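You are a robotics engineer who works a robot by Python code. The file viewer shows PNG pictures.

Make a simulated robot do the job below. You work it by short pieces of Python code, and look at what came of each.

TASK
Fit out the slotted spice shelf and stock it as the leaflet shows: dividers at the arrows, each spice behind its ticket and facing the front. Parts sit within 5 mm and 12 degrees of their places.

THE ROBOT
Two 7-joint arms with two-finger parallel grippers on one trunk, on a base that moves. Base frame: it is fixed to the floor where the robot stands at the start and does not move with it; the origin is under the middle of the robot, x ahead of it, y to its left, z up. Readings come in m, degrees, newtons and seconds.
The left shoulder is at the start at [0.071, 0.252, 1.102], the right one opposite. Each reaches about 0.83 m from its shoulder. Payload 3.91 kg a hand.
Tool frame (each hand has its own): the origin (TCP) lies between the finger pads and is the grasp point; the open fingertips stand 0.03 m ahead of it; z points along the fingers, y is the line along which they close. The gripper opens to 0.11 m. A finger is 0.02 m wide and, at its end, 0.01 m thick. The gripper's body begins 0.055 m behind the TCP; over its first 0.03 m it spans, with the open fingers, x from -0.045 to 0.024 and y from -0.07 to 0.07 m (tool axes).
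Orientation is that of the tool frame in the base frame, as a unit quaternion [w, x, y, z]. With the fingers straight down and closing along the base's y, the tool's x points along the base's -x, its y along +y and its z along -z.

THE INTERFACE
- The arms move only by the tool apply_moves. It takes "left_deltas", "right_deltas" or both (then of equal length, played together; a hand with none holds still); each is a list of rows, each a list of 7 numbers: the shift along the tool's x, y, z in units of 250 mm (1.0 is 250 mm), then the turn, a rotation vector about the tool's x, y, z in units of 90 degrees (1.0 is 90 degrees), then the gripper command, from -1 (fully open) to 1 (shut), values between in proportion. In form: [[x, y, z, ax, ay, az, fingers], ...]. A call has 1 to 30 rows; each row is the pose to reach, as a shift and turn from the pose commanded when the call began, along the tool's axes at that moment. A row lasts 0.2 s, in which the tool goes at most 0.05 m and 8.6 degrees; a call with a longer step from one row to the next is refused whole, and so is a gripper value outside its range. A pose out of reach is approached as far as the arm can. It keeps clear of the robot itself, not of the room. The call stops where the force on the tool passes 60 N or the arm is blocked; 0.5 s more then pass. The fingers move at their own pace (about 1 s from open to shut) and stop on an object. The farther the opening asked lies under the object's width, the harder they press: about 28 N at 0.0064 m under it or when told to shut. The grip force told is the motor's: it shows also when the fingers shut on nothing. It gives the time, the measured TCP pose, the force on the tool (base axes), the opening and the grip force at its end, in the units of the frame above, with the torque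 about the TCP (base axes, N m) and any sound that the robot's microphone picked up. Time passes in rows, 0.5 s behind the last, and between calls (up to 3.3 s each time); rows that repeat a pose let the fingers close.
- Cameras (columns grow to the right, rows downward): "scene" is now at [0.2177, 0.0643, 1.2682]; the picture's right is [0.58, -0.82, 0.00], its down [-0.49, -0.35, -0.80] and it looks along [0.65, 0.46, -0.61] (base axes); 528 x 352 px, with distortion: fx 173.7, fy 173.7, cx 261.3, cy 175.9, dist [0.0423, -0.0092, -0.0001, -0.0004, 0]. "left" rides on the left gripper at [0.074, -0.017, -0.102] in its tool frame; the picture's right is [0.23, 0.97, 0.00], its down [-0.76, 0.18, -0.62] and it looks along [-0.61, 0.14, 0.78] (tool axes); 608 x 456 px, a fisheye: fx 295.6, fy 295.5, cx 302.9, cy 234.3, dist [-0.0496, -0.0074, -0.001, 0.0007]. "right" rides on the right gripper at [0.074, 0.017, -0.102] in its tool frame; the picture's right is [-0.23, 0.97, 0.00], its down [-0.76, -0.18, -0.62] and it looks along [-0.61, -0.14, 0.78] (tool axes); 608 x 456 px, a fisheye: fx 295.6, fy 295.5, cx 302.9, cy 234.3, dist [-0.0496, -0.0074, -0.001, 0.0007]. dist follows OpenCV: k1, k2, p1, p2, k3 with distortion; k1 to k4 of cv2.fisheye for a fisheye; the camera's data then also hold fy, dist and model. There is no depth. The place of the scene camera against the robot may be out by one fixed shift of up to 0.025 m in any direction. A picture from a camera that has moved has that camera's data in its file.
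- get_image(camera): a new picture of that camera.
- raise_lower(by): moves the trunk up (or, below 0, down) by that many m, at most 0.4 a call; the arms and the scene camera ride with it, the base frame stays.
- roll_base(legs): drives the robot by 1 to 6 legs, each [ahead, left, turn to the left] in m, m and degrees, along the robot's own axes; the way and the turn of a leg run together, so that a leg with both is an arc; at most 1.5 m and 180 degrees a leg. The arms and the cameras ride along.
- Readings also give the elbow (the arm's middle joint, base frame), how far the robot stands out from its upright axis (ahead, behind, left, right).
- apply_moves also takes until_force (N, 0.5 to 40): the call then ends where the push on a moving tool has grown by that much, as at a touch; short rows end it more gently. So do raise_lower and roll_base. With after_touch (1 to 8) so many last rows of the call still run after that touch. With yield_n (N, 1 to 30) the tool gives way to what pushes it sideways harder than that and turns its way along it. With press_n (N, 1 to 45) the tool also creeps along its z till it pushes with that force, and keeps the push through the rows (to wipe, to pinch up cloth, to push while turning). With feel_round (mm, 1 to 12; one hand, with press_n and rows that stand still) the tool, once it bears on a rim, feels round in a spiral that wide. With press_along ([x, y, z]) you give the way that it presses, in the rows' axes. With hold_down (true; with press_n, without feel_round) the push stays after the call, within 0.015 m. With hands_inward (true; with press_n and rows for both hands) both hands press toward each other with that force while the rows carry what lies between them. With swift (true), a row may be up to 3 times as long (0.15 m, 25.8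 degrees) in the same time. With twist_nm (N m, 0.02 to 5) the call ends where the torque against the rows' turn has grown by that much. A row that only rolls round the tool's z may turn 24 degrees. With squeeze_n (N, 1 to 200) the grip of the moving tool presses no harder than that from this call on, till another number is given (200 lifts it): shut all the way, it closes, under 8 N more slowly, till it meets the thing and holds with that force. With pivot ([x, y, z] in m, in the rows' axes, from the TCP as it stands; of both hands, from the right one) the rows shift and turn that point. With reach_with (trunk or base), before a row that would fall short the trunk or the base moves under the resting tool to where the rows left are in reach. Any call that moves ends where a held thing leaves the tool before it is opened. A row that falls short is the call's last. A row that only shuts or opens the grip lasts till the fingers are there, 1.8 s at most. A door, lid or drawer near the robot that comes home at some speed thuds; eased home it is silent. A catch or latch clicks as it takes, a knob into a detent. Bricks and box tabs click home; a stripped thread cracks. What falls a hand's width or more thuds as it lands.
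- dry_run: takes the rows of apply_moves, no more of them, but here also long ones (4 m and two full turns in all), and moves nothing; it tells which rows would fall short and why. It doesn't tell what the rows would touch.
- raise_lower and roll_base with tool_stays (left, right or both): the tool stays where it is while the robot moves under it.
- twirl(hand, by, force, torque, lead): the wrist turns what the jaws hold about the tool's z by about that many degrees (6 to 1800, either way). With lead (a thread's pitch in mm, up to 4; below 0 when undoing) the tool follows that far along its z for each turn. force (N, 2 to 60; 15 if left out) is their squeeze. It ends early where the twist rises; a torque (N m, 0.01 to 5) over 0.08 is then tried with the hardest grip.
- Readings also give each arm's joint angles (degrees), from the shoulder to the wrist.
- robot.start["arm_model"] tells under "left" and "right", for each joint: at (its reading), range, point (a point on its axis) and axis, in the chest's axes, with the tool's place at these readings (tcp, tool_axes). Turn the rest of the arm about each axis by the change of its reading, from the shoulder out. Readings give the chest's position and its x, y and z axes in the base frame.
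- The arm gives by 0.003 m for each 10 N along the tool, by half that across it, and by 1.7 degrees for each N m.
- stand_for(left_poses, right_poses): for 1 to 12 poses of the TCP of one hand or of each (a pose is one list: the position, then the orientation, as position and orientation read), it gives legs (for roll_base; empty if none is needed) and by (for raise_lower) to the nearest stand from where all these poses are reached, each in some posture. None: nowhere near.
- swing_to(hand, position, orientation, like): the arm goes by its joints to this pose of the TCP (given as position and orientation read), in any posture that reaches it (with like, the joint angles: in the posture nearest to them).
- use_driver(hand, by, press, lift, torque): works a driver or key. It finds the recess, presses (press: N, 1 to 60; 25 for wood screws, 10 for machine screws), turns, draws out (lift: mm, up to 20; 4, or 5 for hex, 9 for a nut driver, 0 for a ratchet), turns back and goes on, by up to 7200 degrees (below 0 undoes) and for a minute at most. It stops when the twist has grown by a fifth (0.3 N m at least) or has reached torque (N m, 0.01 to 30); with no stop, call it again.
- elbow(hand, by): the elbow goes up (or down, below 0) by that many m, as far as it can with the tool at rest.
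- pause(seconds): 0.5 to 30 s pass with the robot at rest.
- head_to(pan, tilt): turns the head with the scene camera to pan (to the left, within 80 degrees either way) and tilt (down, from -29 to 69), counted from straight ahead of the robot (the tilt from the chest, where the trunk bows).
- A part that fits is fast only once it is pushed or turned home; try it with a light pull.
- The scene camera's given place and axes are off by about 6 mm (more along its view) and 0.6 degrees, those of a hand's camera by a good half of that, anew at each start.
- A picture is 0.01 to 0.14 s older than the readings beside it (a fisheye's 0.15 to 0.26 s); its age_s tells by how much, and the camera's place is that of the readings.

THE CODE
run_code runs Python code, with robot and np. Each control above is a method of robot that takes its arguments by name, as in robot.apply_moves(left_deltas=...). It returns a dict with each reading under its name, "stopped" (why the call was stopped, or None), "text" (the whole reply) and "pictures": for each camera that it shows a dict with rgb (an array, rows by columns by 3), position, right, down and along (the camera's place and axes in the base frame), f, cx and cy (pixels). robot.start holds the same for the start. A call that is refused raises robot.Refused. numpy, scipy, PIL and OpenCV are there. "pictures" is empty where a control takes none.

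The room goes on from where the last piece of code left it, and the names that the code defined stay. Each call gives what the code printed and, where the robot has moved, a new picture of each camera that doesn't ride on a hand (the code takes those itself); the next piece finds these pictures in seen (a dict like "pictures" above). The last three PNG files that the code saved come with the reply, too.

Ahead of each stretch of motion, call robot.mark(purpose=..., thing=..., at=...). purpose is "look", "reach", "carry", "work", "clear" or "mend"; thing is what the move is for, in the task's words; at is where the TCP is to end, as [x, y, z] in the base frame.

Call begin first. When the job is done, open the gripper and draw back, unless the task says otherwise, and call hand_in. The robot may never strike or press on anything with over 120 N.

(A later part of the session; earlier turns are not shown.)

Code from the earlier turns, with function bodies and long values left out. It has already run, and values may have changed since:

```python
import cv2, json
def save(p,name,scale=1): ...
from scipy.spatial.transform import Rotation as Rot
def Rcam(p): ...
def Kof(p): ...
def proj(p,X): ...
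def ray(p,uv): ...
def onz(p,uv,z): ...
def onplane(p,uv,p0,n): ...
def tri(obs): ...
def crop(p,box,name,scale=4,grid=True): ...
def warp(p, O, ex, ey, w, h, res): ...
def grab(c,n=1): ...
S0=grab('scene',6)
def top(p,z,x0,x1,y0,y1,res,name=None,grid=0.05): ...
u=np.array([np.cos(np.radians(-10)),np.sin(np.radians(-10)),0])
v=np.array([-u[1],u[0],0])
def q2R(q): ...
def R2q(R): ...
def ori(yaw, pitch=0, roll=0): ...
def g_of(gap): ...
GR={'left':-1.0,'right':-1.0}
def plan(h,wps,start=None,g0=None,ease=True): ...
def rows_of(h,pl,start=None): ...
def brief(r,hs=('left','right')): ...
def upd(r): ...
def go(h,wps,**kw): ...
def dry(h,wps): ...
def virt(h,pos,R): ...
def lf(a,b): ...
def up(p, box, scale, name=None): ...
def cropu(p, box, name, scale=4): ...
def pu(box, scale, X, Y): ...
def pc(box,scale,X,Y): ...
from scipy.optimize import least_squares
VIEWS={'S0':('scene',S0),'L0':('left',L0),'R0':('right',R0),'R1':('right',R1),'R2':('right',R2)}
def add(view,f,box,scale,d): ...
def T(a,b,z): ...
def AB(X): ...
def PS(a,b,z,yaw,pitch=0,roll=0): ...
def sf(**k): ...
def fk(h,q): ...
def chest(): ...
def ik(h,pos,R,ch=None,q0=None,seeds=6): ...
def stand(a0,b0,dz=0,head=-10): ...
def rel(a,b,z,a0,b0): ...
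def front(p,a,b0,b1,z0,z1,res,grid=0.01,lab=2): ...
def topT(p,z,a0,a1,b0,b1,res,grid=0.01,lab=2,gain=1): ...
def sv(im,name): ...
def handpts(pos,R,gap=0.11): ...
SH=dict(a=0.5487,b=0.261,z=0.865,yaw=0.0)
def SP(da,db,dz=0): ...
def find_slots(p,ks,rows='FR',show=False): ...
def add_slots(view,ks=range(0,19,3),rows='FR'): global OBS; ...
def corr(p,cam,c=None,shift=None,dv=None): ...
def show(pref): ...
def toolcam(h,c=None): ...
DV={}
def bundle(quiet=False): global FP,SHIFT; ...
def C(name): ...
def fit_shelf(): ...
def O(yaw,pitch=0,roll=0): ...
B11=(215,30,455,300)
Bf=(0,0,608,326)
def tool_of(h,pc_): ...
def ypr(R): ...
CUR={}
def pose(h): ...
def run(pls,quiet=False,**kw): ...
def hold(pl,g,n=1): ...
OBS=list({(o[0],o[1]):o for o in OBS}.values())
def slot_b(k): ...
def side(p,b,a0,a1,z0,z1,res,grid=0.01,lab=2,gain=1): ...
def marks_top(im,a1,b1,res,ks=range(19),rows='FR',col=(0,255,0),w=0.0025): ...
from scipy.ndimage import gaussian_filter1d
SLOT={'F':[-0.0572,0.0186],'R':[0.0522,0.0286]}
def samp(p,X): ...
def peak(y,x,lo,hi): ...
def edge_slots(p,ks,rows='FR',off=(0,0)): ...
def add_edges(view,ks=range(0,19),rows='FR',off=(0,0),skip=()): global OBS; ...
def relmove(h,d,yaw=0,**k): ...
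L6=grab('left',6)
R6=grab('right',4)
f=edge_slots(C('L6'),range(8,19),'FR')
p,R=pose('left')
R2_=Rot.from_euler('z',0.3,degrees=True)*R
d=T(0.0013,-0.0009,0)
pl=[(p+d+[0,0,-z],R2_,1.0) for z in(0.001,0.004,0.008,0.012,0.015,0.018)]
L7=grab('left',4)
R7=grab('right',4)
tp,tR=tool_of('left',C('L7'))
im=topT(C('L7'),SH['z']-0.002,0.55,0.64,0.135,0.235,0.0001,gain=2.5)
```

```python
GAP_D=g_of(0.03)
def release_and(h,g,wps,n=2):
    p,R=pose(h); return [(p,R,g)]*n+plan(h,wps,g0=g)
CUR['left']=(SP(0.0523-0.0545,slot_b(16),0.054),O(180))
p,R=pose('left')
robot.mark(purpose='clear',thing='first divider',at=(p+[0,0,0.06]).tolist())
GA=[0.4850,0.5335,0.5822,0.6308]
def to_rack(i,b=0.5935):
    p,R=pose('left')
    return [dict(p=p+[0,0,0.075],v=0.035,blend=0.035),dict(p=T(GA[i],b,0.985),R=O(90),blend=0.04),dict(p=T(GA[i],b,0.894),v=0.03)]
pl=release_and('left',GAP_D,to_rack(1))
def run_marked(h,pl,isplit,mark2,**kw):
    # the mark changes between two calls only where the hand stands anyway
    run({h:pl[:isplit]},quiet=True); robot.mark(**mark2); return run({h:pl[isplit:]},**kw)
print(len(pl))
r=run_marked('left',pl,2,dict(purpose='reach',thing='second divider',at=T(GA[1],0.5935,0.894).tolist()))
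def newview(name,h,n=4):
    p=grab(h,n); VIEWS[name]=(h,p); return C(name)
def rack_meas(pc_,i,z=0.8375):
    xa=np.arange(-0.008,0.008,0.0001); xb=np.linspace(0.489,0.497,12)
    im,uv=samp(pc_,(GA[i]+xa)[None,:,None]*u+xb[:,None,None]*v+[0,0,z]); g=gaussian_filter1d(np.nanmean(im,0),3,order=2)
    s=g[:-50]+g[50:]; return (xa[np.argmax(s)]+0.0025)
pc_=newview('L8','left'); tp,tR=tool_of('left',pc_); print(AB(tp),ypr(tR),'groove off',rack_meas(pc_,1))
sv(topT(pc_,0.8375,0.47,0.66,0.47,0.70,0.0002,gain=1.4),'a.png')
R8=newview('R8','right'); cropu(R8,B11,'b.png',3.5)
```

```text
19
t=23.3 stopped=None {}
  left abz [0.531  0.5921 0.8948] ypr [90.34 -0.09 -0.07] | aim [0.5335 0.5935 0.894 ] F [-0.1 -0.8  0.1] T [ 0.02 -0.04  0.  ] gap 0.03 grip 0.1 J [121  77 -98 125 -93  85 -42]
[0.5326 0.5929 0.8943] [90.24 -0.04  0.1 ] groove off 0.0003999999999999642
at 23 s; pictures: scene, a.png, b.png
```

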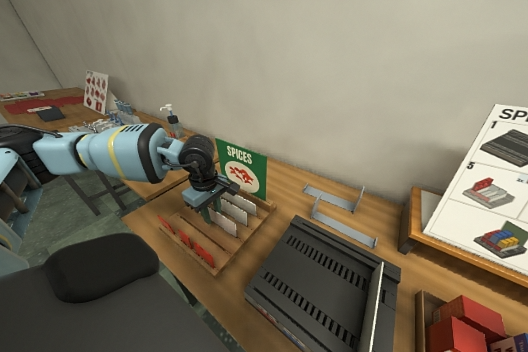

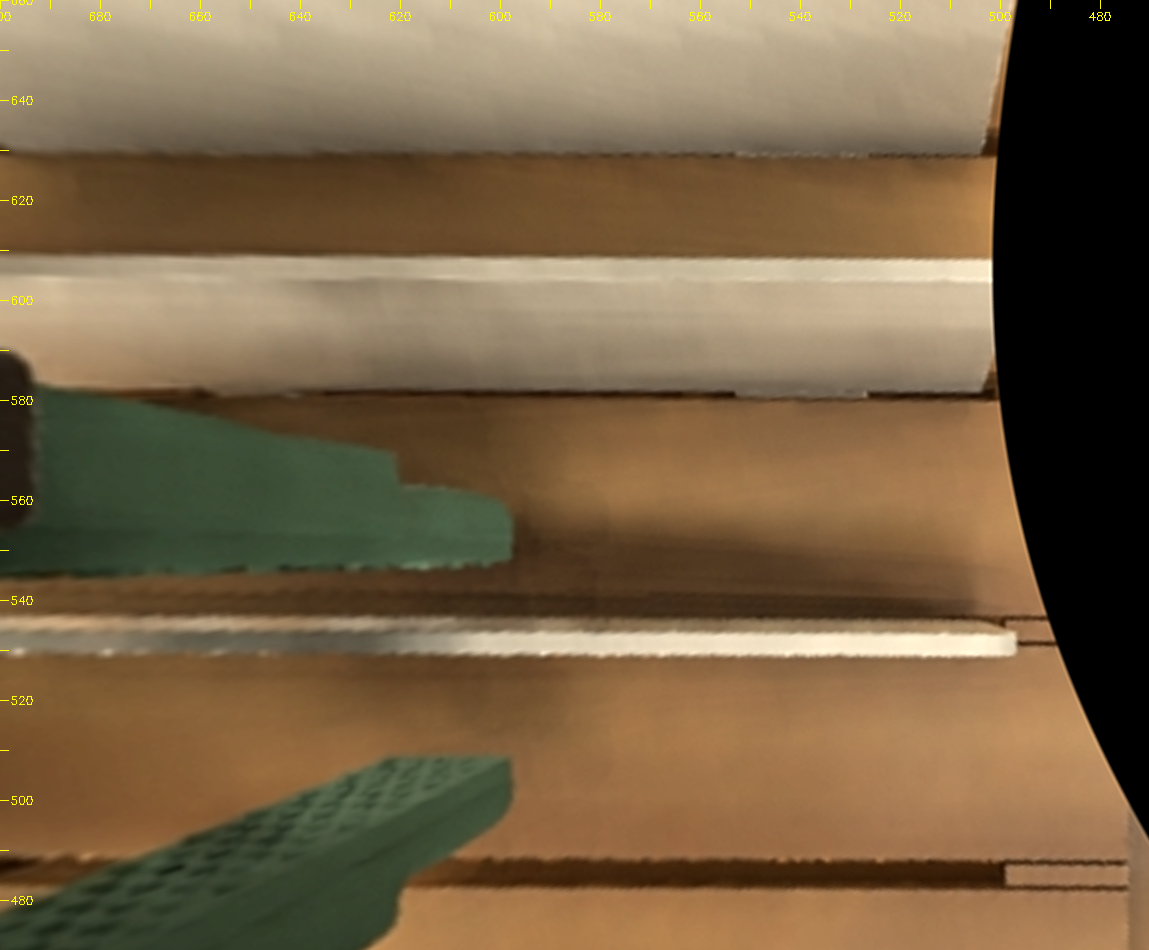

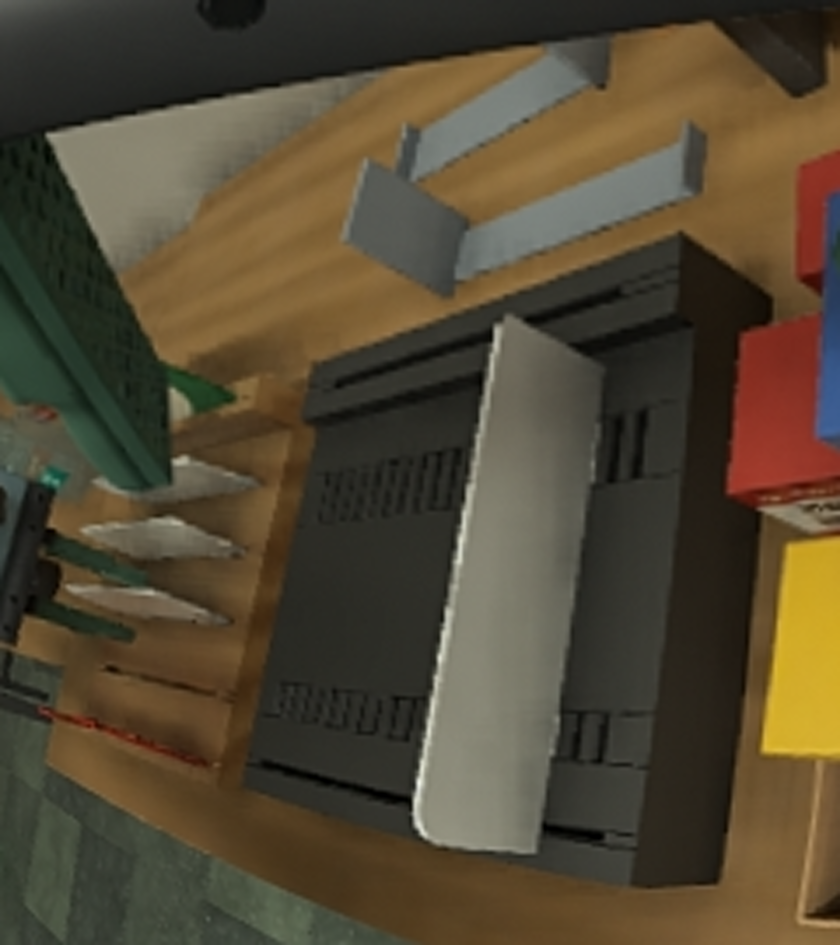

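```python
tp5,tR5=tool_of('left',C('L5')); pr=C('R5')
def intool(p,uv,tp,tR,axis,val):
    n=tR.apply(np.eye(3)[axis]); return tR.inv().apply(onplane(p,uv,tp+n*val,n)-tp)
print('housing bottom corners',intool(pr,[pu(B11,5,*x) for x in[(392,463),(330,715),(490,507),(430,750)]],tp5,tR5,2,-0.055))
B13=(330,90,520,320); cropu(VIEWS['R5'][1],B13,'a.png',5)
crop(S0,(235,0,375,165),'b.png',6)
tp0,tR0=tool_of('left',C('L0'))
for xx in(0.024,0.03):
    print(xx,intool(C('S0'),[(636/2.5,155/2.5),(638/2.5,195/2.5),(840/2.5,217/2.5),(848/2.5,165/2.5),(636/2.5,85/2.5),(860/2.5,80/2.5)],tp0,tR0,0,xx))
```

```text
housing bottom corners [[ 0.0471 -0.0023 -0.055 ]
 [-0.0108 -0.0001 -0.055 ]
 [ 0.0266  0.0446 -0.055 ]
 [-0.0207  0.0436 -0.055 ]]
0.024 [[ 0.024   0.0509 -0.0731]
 [ 0.024   0.0499 -0.0552]
 [ 0.024  -0.0588 -0.056 ]
 [ 0.024  -0.0568 -0.0745]
 [ 0.024   0.0503 -0.1005]
 [ 0.024  -0.0537 -0.1004]]
0.03 [[ 0.03    0.0463 -0.0736]
 [ 0.03    0.0453 -0.0563]
 [ 0.03   -0.0603 -0.057 ]
 [ 0.03   -0.0584 -0.075 ]
 [ 0.03    0.0458 -0.1003]
 [ 0.03   -0.0553 -0.1002]]
at 23 s; pictures: a.png, b.png
```

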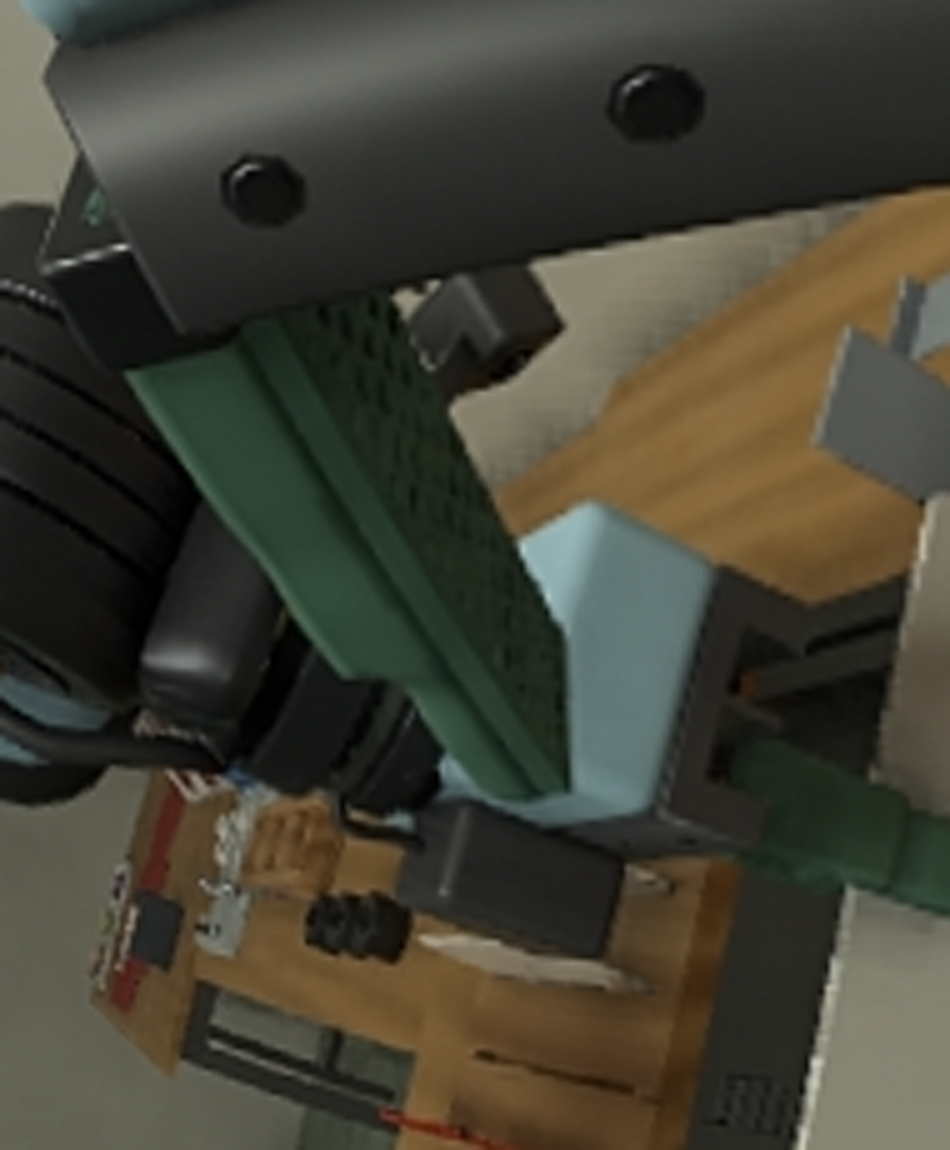

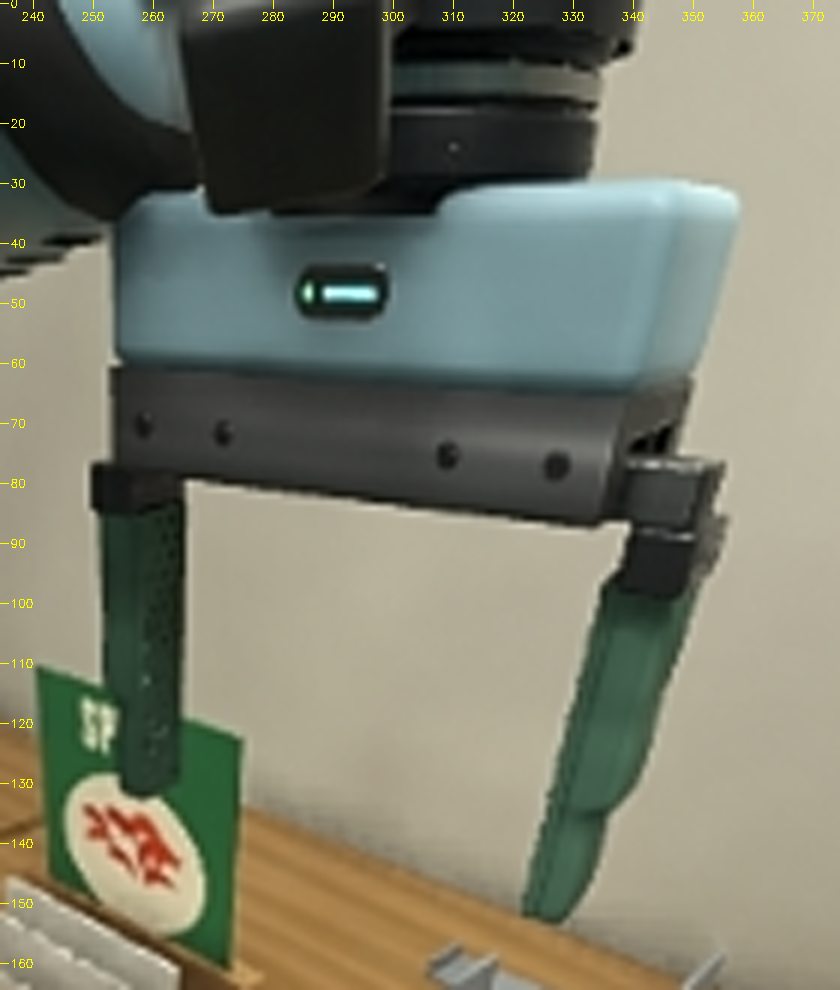

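```python
def grip_rows(h,d,g=1.0,n=3,yaw=0):
    p,R=pose(h); p=p+T(*d); R=Rot.from_euler('z',yaw,degrees=True)*R; return [(p,R,g)]*n
r=run({'left':grip_rows('left',(0.0013,0,0))})
def carry_div(k,xt=0.053):
    p,R=pose('left'); hov=SP(0.0522-xt,slot_b(k),0.0690)
    return [dict(p=p+[0,0,0.085],v=0.03,blend=0.04),dict(p=hov+[0,0,0.045],R=O(180),blend=0.03),dict(p=hov,v=0.022)]
if 0.001<r['left_finger_gap']<0.004:
    robot.mark(purpose='carry',thing='second divider',at=SP(0,slot_b(11),0.054).tolist())
    r=go('left',carry_div(11))
def locate(name,ks=range(19),rows='FR',verbose=True):
    """refine one picture's camera pose against the shelf's slots"""
    cam,p=VIEWS[name]; DV[name]=np.zeros(6); off=(0,0)
    for it in range(3):
        f=edge_slots(C(name),ks,rows); f={k:x for k,x in f.items() if 0.0049<x[2]<0.0059} if it>0 else f
        X=np.array([SP(SLOT[k[4]][0],slot_b(int(k[5:]))) for k in f]); uv=np.array([x[0] for x in f.values()])
        fn=lambda d: np.r_[((proj(corr(p,cam,dv=d),X)-uv)/0.3).ravel(),d[:3]/0.002,d[3:]/0.003]
        s=least_squares(fn,DV[name],loss='soft_l1',x_scale=0.001); DV[name]=s.x
    if verbose: print(name,list(f),'rms',round(float(np.sqrt((s.fun[:-6]**2).mean())*0.3),2),'dv',np.round(s.x[:3]*1000,1),np.round(np.degrees(s.x[3:]),2))
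    return C(name)
def toS(X):
    c,s=np.cos(np.radians(SH['yaw'])),np.sin(np.radians(SH['yaw'])); d=AB(X)-[SH['a'],SH['b'],SH['z']]
    return np.stack([c*d[...,0]+s*d[...,1],-s*d[...,0]+c*d[...,1],d[...,2]],-1)
for nm in('L5','L6','L7'):
    tp,tR=tool_of('left',locate(nm,range(0,16))); print('  tool in shelf frame',toS(tp)*1000,ypr(tR))
newview('L9','left',6); pc_=locate('L9',list(range(0,10))+[14]); tp,tR=tool_of('left',pc_); print('tool in shelf frame',toS(tp)*1000,ypr(tR),'want b',slot_b(11))
def hoverpic(pc_,k,name='a.png'):
    b1=AB(SP(0,slot_b(k)))[1]+0.05
    sv(marks_top(topT(pc_,SH['z'],0.55,0.64,b1-0.09,b1,0.0001,gain=2.5),0.64,b1,0.0001,w=0.0027),name)
hoverpic(pc_,11)
```

```text
t=24.0 stopped=None {}
  left abz [0.5322 0.5919 0.895 ] ypr [90.18  0.07 -0.09] | aim [0.5348 0.5935 0.894 ] F [ 0.7 -0.3  0.3] T [-0.01 -0.07 -0.06] gap 0.0025 grip 28.1 J [121  77 -98 125 -93  85 -42]
t=27.7 stopped=None {}
  left abz [0.5414 0.2347 0.941 ] ypr [-179.64   -0.01   -0.11] | aim [0.5423 0.2358 0.9394] F [ 0.1  0.1 -0.1] T [ 0.01  0.05 -0.02] gap 0.0025 grip 27.7 J [132  15 -99 109 -80  81  92]
L5 ['slotF13', 'slotF14', 'slotF15', 'slotR2', 'slotR3', 'slotR4', 'slotR5', 'slotR6', 'slotR7', 'slotR8', 'slotR9', 'slotR10', 'slotR11', 'slotR12', 'slotR13'] rms 0.37 dv [ 0.2 -0.3  0.3] [ 0.27 -0.04 -0.06]
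  tool in shelf frame [ -2.8005 -85.0243  85.8938] [179.88   0.13  -0.2 ]
L6 ['slotF12', 'slotF13', 'slotR2', 'slotR3', 'slotR4', 'slotR5', 'slotR6', 'slotR7', 'slotR8', 'slotR9', 'slotR10', 'slotR11', 'slotR12', 'slotR13', 'slotR14'] rms 0.07 dv [ 2.6  2.6 -0.6] [ 0.32 -0.03 -0.1 ]
  tool in shelf frame [ -4.2734 -83.1535  67.7611] [179.74   0.23  -0.11]
L7 ['slotF14', 'slotR3', 'slotR4', 'slotR5', 'slotR6', 'slotR7', 'slotR8', 'slotR9', 'slotR10', 'slotR11', 'slotR12', 'slotR13', 'slotR14'] rms 0.09 dv [ 1.7 -0.2  2.3] [ 0.28 -0.07 -0.05]
  tool in shelf frame [ -2.4322 -84.0605  53.5522] [-179.82    0.16   -0.07]
L9 ['slotF7', 'slotF9', 'slotR0', 'slotR1', 'slotR2', 'slotR3', 'slotR4', 'slotR5', 'slotR6', 'slotR7', 'slotR9', 'slotR14'] rms 0.1 dv [ 1.6 -0.4  2.2] [ 0.23  0.01 -0.16]
tool in shelf frame [ -2.7327 -25.2289  68.3304] [-179.48    0.12   -0.19] want b -0.024000000000000007
at 28 s; pictures: scene, a.png
```

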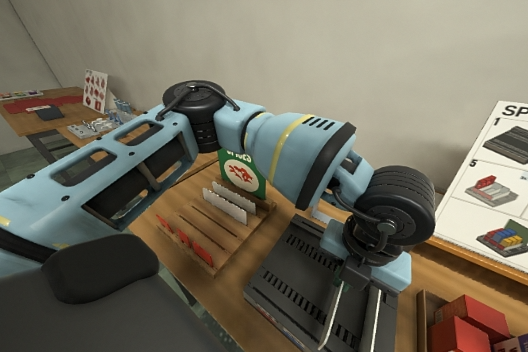

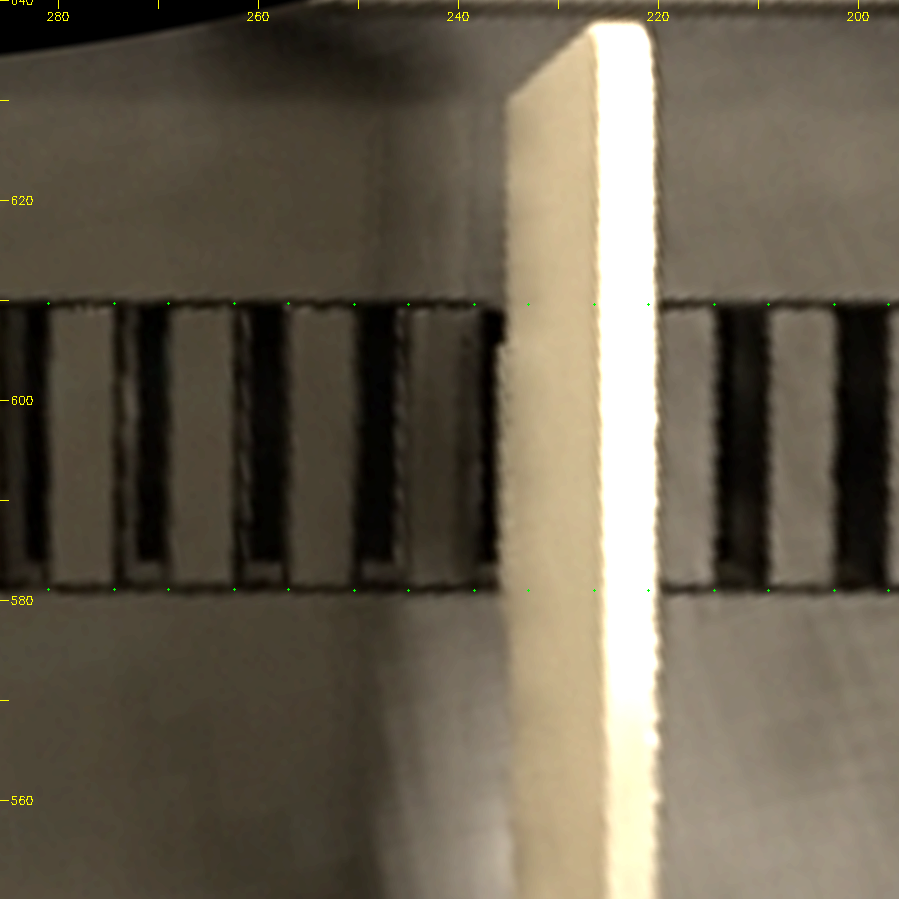

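```python
def insert(h,da,db,yaw,depth,F=5,first=0.001,step=0.004,g=None,extra=None):
    p,R=pose(h); R2_=Rot.from_euler('z',yaw,degrees=True)*R; d=T(da,db,0); g=GR[h] if g is None else g
    if extra is not None: R2_=extra*R2_
    n=int(np.ceil((depth-first)/step)); zs=np.linspace(first,depth,n+1)
    pl=[(p+d+[0,0,-z],R2_,g) for z in zs]
    r=run({h:pl},until_force=F); print('went down by reading',round(p[2]-r[h+'_position'][2],4)); return r,pl[-1]
r,last=insert('left',0.0025,0.0012,-0.5,0.018)
newview('L10','left',4); pc_=locate('L10',list(range(0,10))+[14]); tp,tR=tool_of('left',pc_); print('tool in shelf frame',toS(tp)*1000,ypr(tR))
hoverpic(pc_,11)
sv(side(newview('R10','right'),0.2343,0.42,0.66,0.85,0.96,0.0002,gain=1.5),'b.png')
```

```text
t=29.6 stopped=stopped in row 6 (left hand): the force on the tool changed by as much as was asked; the commanded pose now lies on the row's line, as far along as the tool got {'stopped in row 6 (left hand)': "the force on the tool changed by as much as was asked; the commanded pose now lies on the row's line, as far along as the tool got"}
  left abz [0.5431 0.2362 0.9257] ypr [179.79  -0.01  -0.11] | aim [0.5448 0.237  0.9214] F [-0.5 -0.5  1. ] T [ 0.03 -0.04  0.01] gap 0.0025 grip 28.4 J [ 131   15 -100  109  -82   80   92]
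went down by reading 0.0137
L10 ['slotF7', 'slotF9', 'slotR0', 'slotR1', 'slotR2', 'slotR3', 'slotR4', 'slotR5', 'slotR6', 'slotR7', 'slotR8', 'slotR9', 'slotR14'] rms 0.14 dv [2.3 0.4 2.2] [ 0.19 -0.03 -0.13]
tool in shelf frame [ -0.5119 -23.7931  53.7653] [179.98   0.2   -0.11]
at 30 s; pictures: scene, a.png, b.png
```

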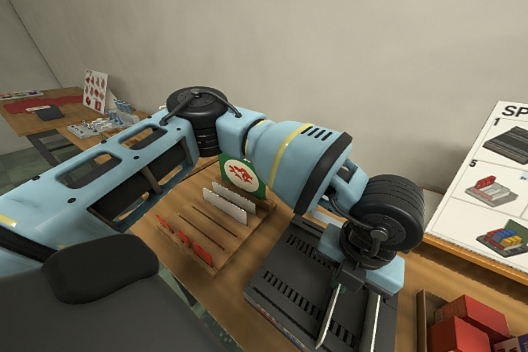

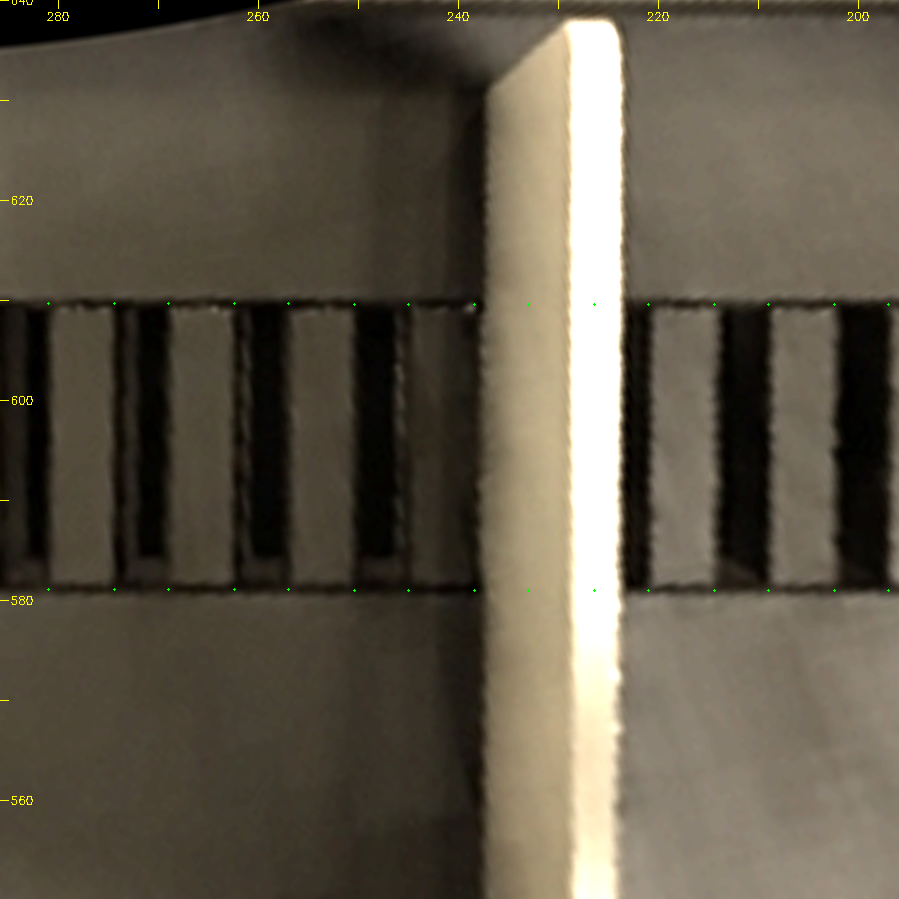

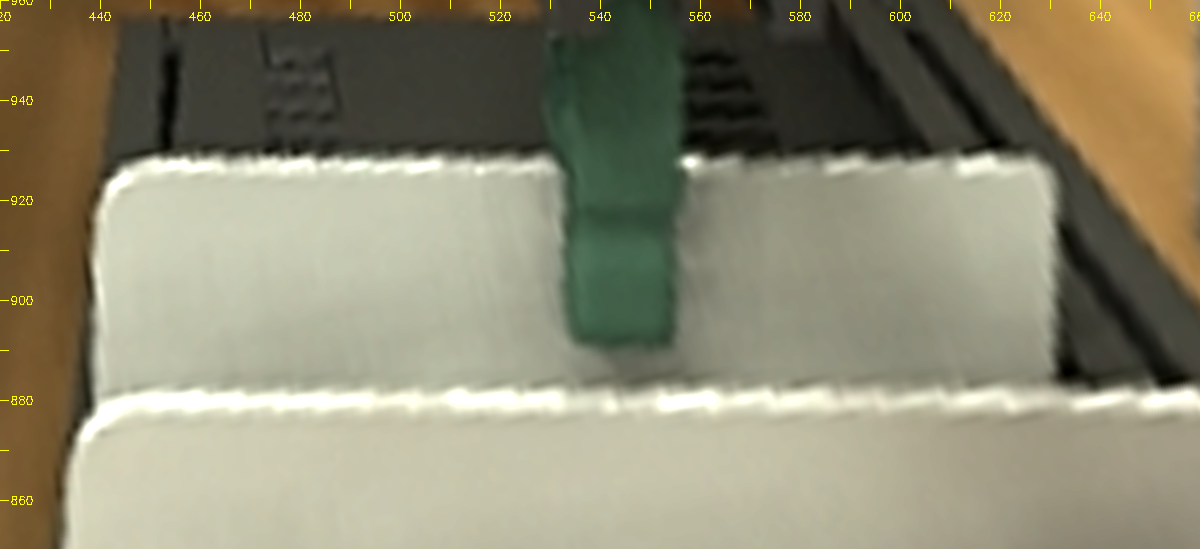

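```python
def after_stop(h,last,z):
    CUR[h]=(np.array([last[0][0],last[0][1],z]),last[1])
after_stop('left',last,SH['z']+0.0545)
robot.mark(purpose='clear',thing='second divider',at=(pose('left')[0]+[0,0,0.06]).tolist())
pl=release_and('left',GAP_D,to_rack(2,0.5945))
r=run_marked('left',pl,2,dict(purpose='reach',thing='third divider',at=T(GA[2],0.5945,0.894).tolist()))
pc_=newview('L11','left'); tp,tR=tool_of('left',pc_); print(AB(tp),ypr(tR),'groove at',GA[2]+rack_meas(pc_,2))
sv(topT(pc_,0.8375,0.52,0.74,0.47,0.70,0.0002,gain=1.4),'a.png'); up(VIEWS['L11'][1],(0,130,608,456),2.4,'b.png')
```

```text
t=34.2 stopped=None {}
  left abz [0.5797 0.5936 0.8935] ypr [90.43 -0.06  0.25] | aim [0.5822 0.5945 0.894 ] F [ 0.7 -0.4 -1.1] T [ 0.02 -0.05 -0.02] gap 0.0303 grip 0.1 J [122  71 -98 114 -91  86 -46]
[0.5807 0.5958 0.8929] [90.45  0.07  0.35] groove at 0.5800000000000001
at 34 s; pictures: scene, a.png, b.png
```

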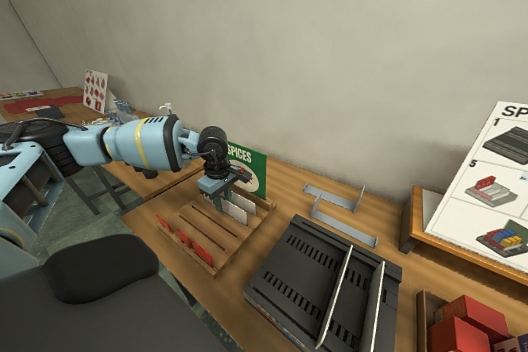

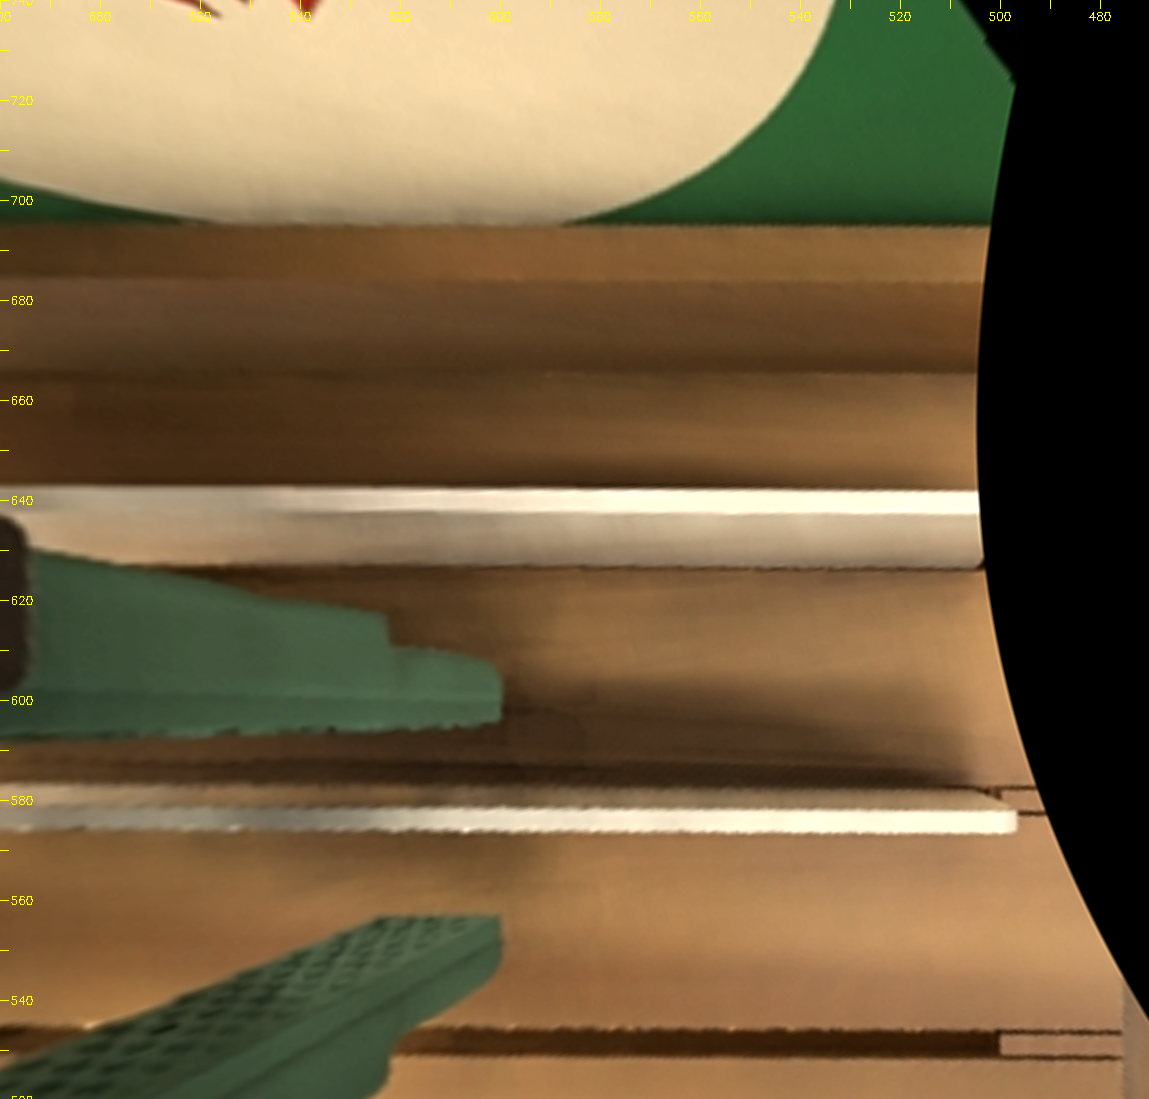

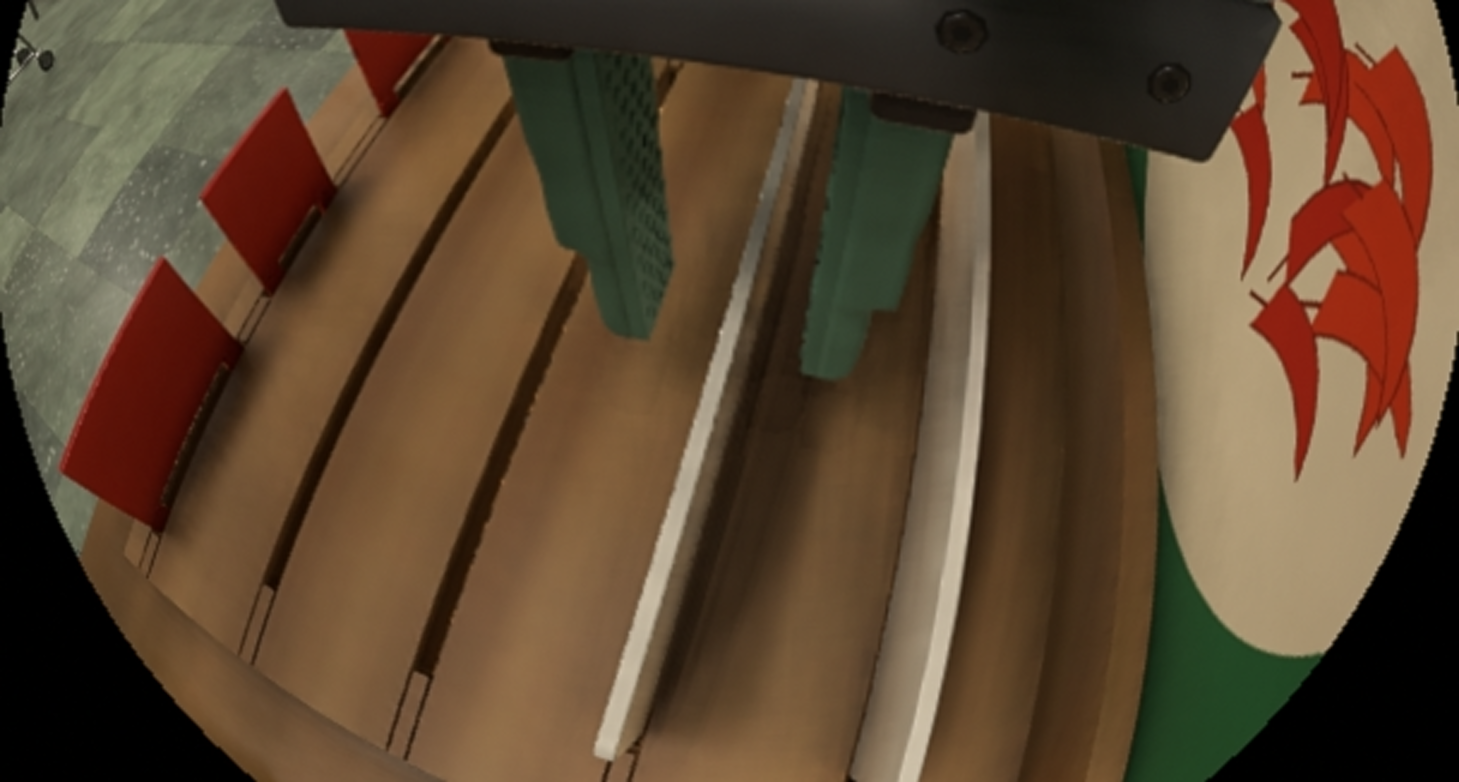

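```python
for th in(28,32):
    R=O(90,th); pos=T(0.629,0.5165,0.88)-R.apply([0,0,0.027]); q,e,mg,el=ik('left',pos,R,seeds=2); print('pick',th,np.round(q),round(e,4),round(mg),AB(el))
    for k in(1,5):
        R=O(180,th); pos=SP(0.0522+0.035-0.012,slot_b(k),0.04)-R.apply([0,0,0.027]); q,e,mg,el=ik('left',pos,R,seeds=2); print('place',k,th,np.round(q),round(e,4),round(mg),AB(el))
r=run({'left':grip_rows('left',(-0.0005,0,0),yaw=-0.2)})
if 0.001<r['left_finger_gap']<0.004:
    robot.mark(purpose='carry',thing='third divider',at=SP(0,slot_b(5),0.054).tolist())
    r=go('left',carry_div(5,0.0535))
newview('L12','left',6); pc_=locate('L12',[0,1,2,3,4,8,9]); tp,tR=tool_of('left',pc_); print('tool in shelf frame',toS(tp)*1000,ypr(tR),'want b',slot_b(5))
hoverpic(pc_,5)
```

```text
pick 28 [ 133.   38. -114.  105.  -95.   98.  -25.] 0.0 17 [0.473  0.6652 1.1618]
place 1 28 [ 130.   22. -108.   78.  -55.   96.   52.] 0.0 19 [0.5152 0.58   1.1551]
place 5 28 [ 129.   15. -107.   74.  -54.   95.   55.] 0.0 20 [0.5251 0.5413 1.1529]
pick 32 [ 134.   35. -117.  105.  -95.   99.  -23.] 0.0 16 [0.4805 0.6516 1.1673]
place 1 32 [ 130.   20. -110.   74.  -51.   98.   49.] 0.0 17 [0.5186 0.5691 1.1536]
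place 5 32 [ 129.   14. -109.   69.  -50.   98.   52.] 0.0 17 [0.5273 0.5304 1.1505]
t=34.8 stopped=None {}
  left abz [0.5802 0.5943 0.895 ] ypr [89.86  0.    0.  ] | aim [0.5817 0.5945 0.894 ] F [1.7 0.9 1.3] T [-0.01 -0.07 -0.04] gap 0.0026 grip 27.8 J [123  71 -98 114 -91  86 -46]
t=38.4 stopped=None {}
  left abz [0.5407 0.3055 0.9389] ypr [-179.98    0.      0.  ] | aim [0.5419 0.3078 0.9394] F [ 0.8 -0.7 -1.2] T [ 0.01 -0.01 -0.02] gap 0.0025 grip 28.1 J [131  28 -98 118 -82  84  88]
Traceback (most recent call last):
  File "code41", line 10, in <module>
    newview('L12','left',6); pc_=locate('L12',[0,1,2,3,4,8,9]); tp,tR=tool_of('left',pc_); print('tool in shelf frame',toS(tp)*1000,ypr(tR),'want b',slot_b(5))
                                 ~~~~~~^^^^^^^^^^^^^^^^^^^^^^^
  File "code38", line 18, in locate
    s=least_squares(fn,DV[name],loss='soft_l1',x_scale=0.001); DV[name]=s.x
  File "code38", line 17, in <lambda>
    fn=lambda d: np.r_[((proj(corr(p,cam,dv=d),X)-uv)/0.3).ravel(),d[:3]/0.002,d[3:]/0.003]
                         ~~~~^^^^^^^^^^^^^^^^^^^^
  File "code2", line 6, in proj
    X=np.atleast_2d(np.array(X,float)); Xc=(X-np.array(p['position']))@Rcam(p)
                                            ~^~~~~~~~~~~~~~~~~~~~~~~~
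ValueError: operands could not be broadcast together with shapes (1,0) (3,)
at 38 s; pictures: scene
```

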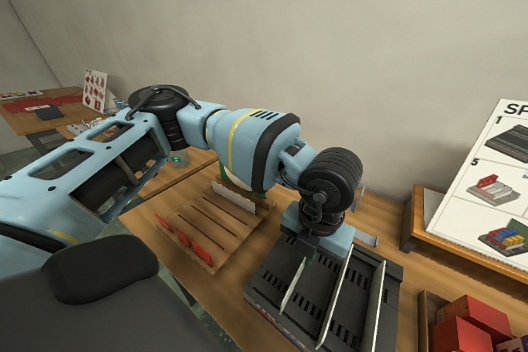

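```python
DV['L12']=np.zeros(6); pc_=C('L12'); tp,tR=tool_of('left',pc_); print('tool in shelf frame',toS(tp)*1000,ypr(tR),'want b',slot_b(5))
sv(marks_top(topT(pc_,SH['z'],0.46,0.64,0.22,0.40,0.00015,gain=2.5),0.64,0.40,0.00015,w=0.0027),'a.png')
```

```text
tool in shelf frame [-1.5938 50.0832 68.9575] [-179.86    0.08    0.2 ] want b 0.048
at 38 s; pictures: a.png
```

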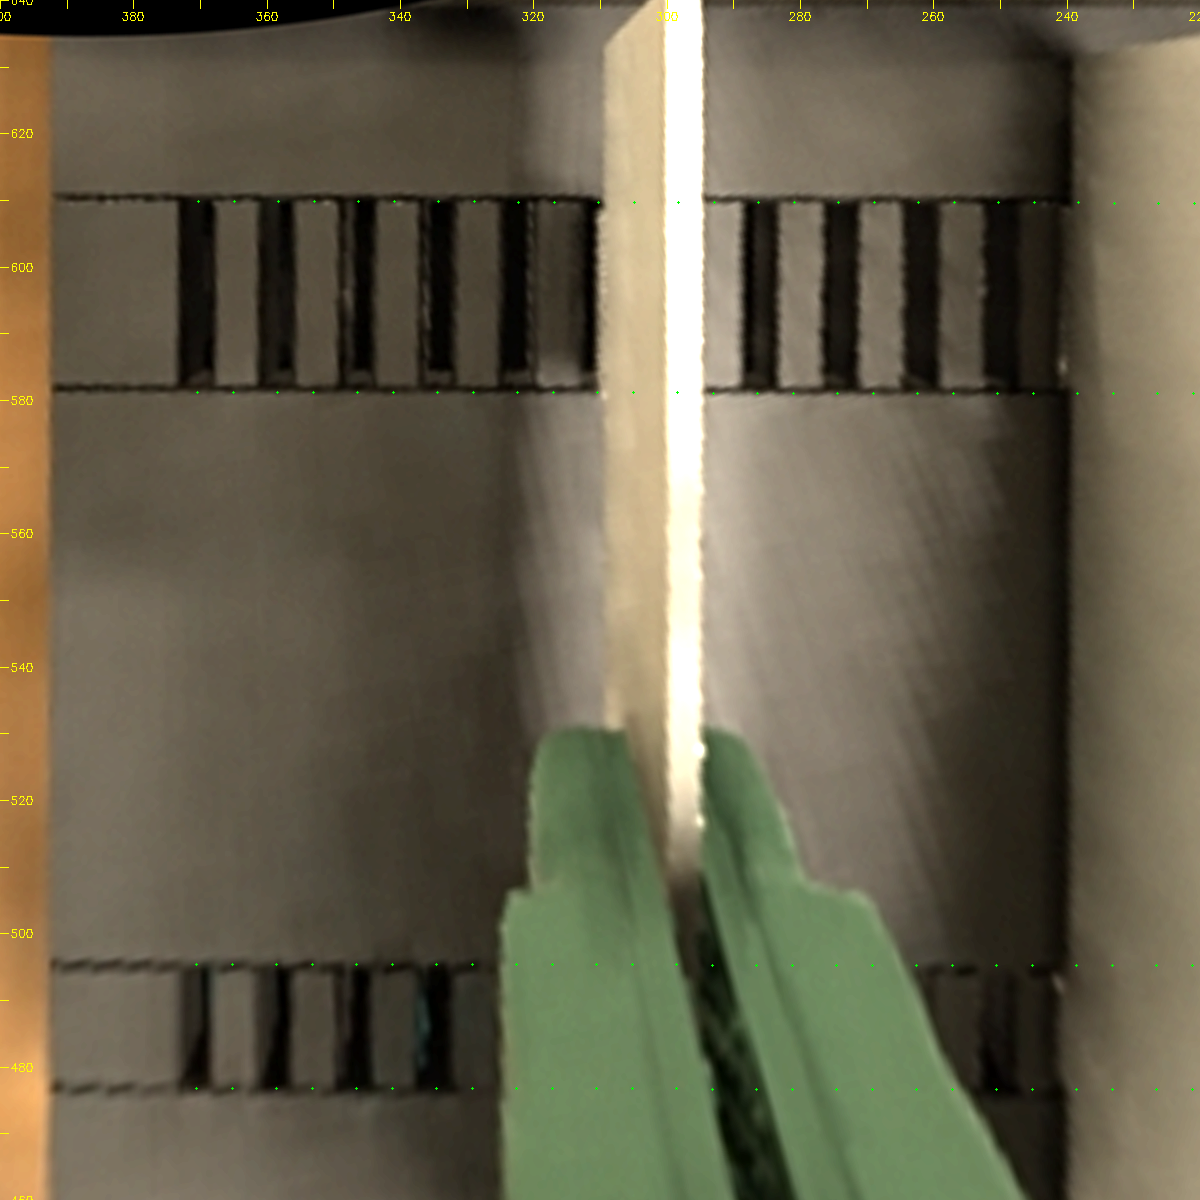

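```python
def locate(name,ks=range(19),rows='FR',verbose=True):
    cam,p=VIEWS[name]; DV[name]=np.zeros(6)
    good=lambda f:{k:x for k,x in f.items() if 0.0048<x[2]<0.0060}
    best=max((good(edge_slots(C(name),ks,rows,(oa,ob))) for oa in(0,-0.003,0.003) for ob in(0,-0.002,0.002,-0.004,0.004)),key=len)
    for it in range(3):
        f=best if it==0 else good(edge_slots(C(name),ks,rows))
        X=np.array([SP(SLOT[k[4]][0],slot_b(int(k[5:]))) for k in f]); uv=np.array([x[0] for x in f.values()])
        fn=lambda d: np.r_[((proj(corr(p,cam,dv=d),X)-uv)/0.3).ravel(),d[:3]/0.002,(d[3:]-([0.004,0,0] if cam=='left' else 0)*np.ones(3))/0.002]
        s=least_squares(fn,DV[name],loss='soft_l1',x_scale=0.001); DV[name]=s.x
    if verbose: print(name,[k[4:] for k in f],'rms',round(float(np.sqrt((s.fun[:-6]**2).mean())*0.3),2),'dv',np.round(s.x[:3]*1000,1),np.round(np.degrees(s.x[3:]),2))
    return C(name)
pc_=locate('L12',[0,1,2,3,7,8,9]); tp,tR=tool_of('left',pc_); print('tool in shelf frame',toS(tp)*1000,ypr(tR),'want b',slot_b(5))
hoverpic(pc_,5)
```

```text
L12 ['F1', 'R0', 'R1', 'R7', 'R8', 'R9'] rms 0.14 dv [2.4 0.8 1.9] [ 0.2   0.05 -0.08]
tool in shelf frame [-2.4473 47.3252 67.6821] [-179.76    0.28    0.15] want b 0.048
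at 38 s; pictures: a.png
```

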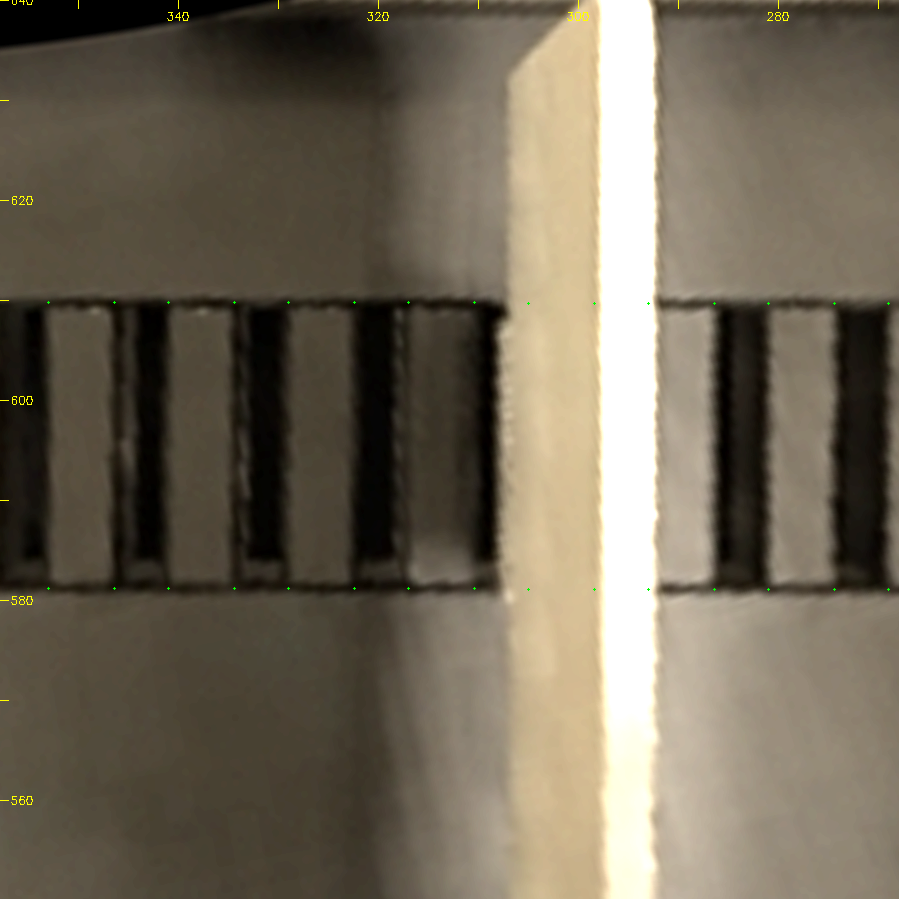

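```python
r,last=insert('left',0.0003,0.0008,-0.25,0.0175)
newview('L13','left',4); pc_=locate('L13',[0,1,2,3,7,8,9]); tp,tR=tool_of('left',pc_); print('tool in shelf frame',toS(tp)*1000,ypr(tR))
hoverpic(pc_,5)
```

```text
t=40.3 stopped=stopped in row 6 (left hand): the force on the tool changed by as much as was asked; the commanded pose now lies on the row's line, as far along as the tool got {'stopped in row 6 (left hand)': "the force on the tool changed by as much as was asked; the commanded pose now lies on the row's line, as far along as the tool got"}
  left abz [0.5419 0.3078 0.9258] ypr [179.9   0.    0. ] | aim [0.5422 0.3086 0.9219] F [-0.7  0.9  1. ] T [ 0.   -0.06 -0.05] gap 0.0025 grip 28.4 J [130  28 -98 118 -84  83  89]
went down by reading 0.0136
L13 ['F2', 'R0', 'R1', 'R2', 'R3', 'R7', 'R8', 'R9'] rms 0.15 dv [1.7 0.3 1.1] [ 0.22  0.07 -0.12]
tool in shelf frame [-2.1695 47.7493 53.6263] [-179.96    0.2    -0.04]
at 40 s; pictures: scene, a.png
```

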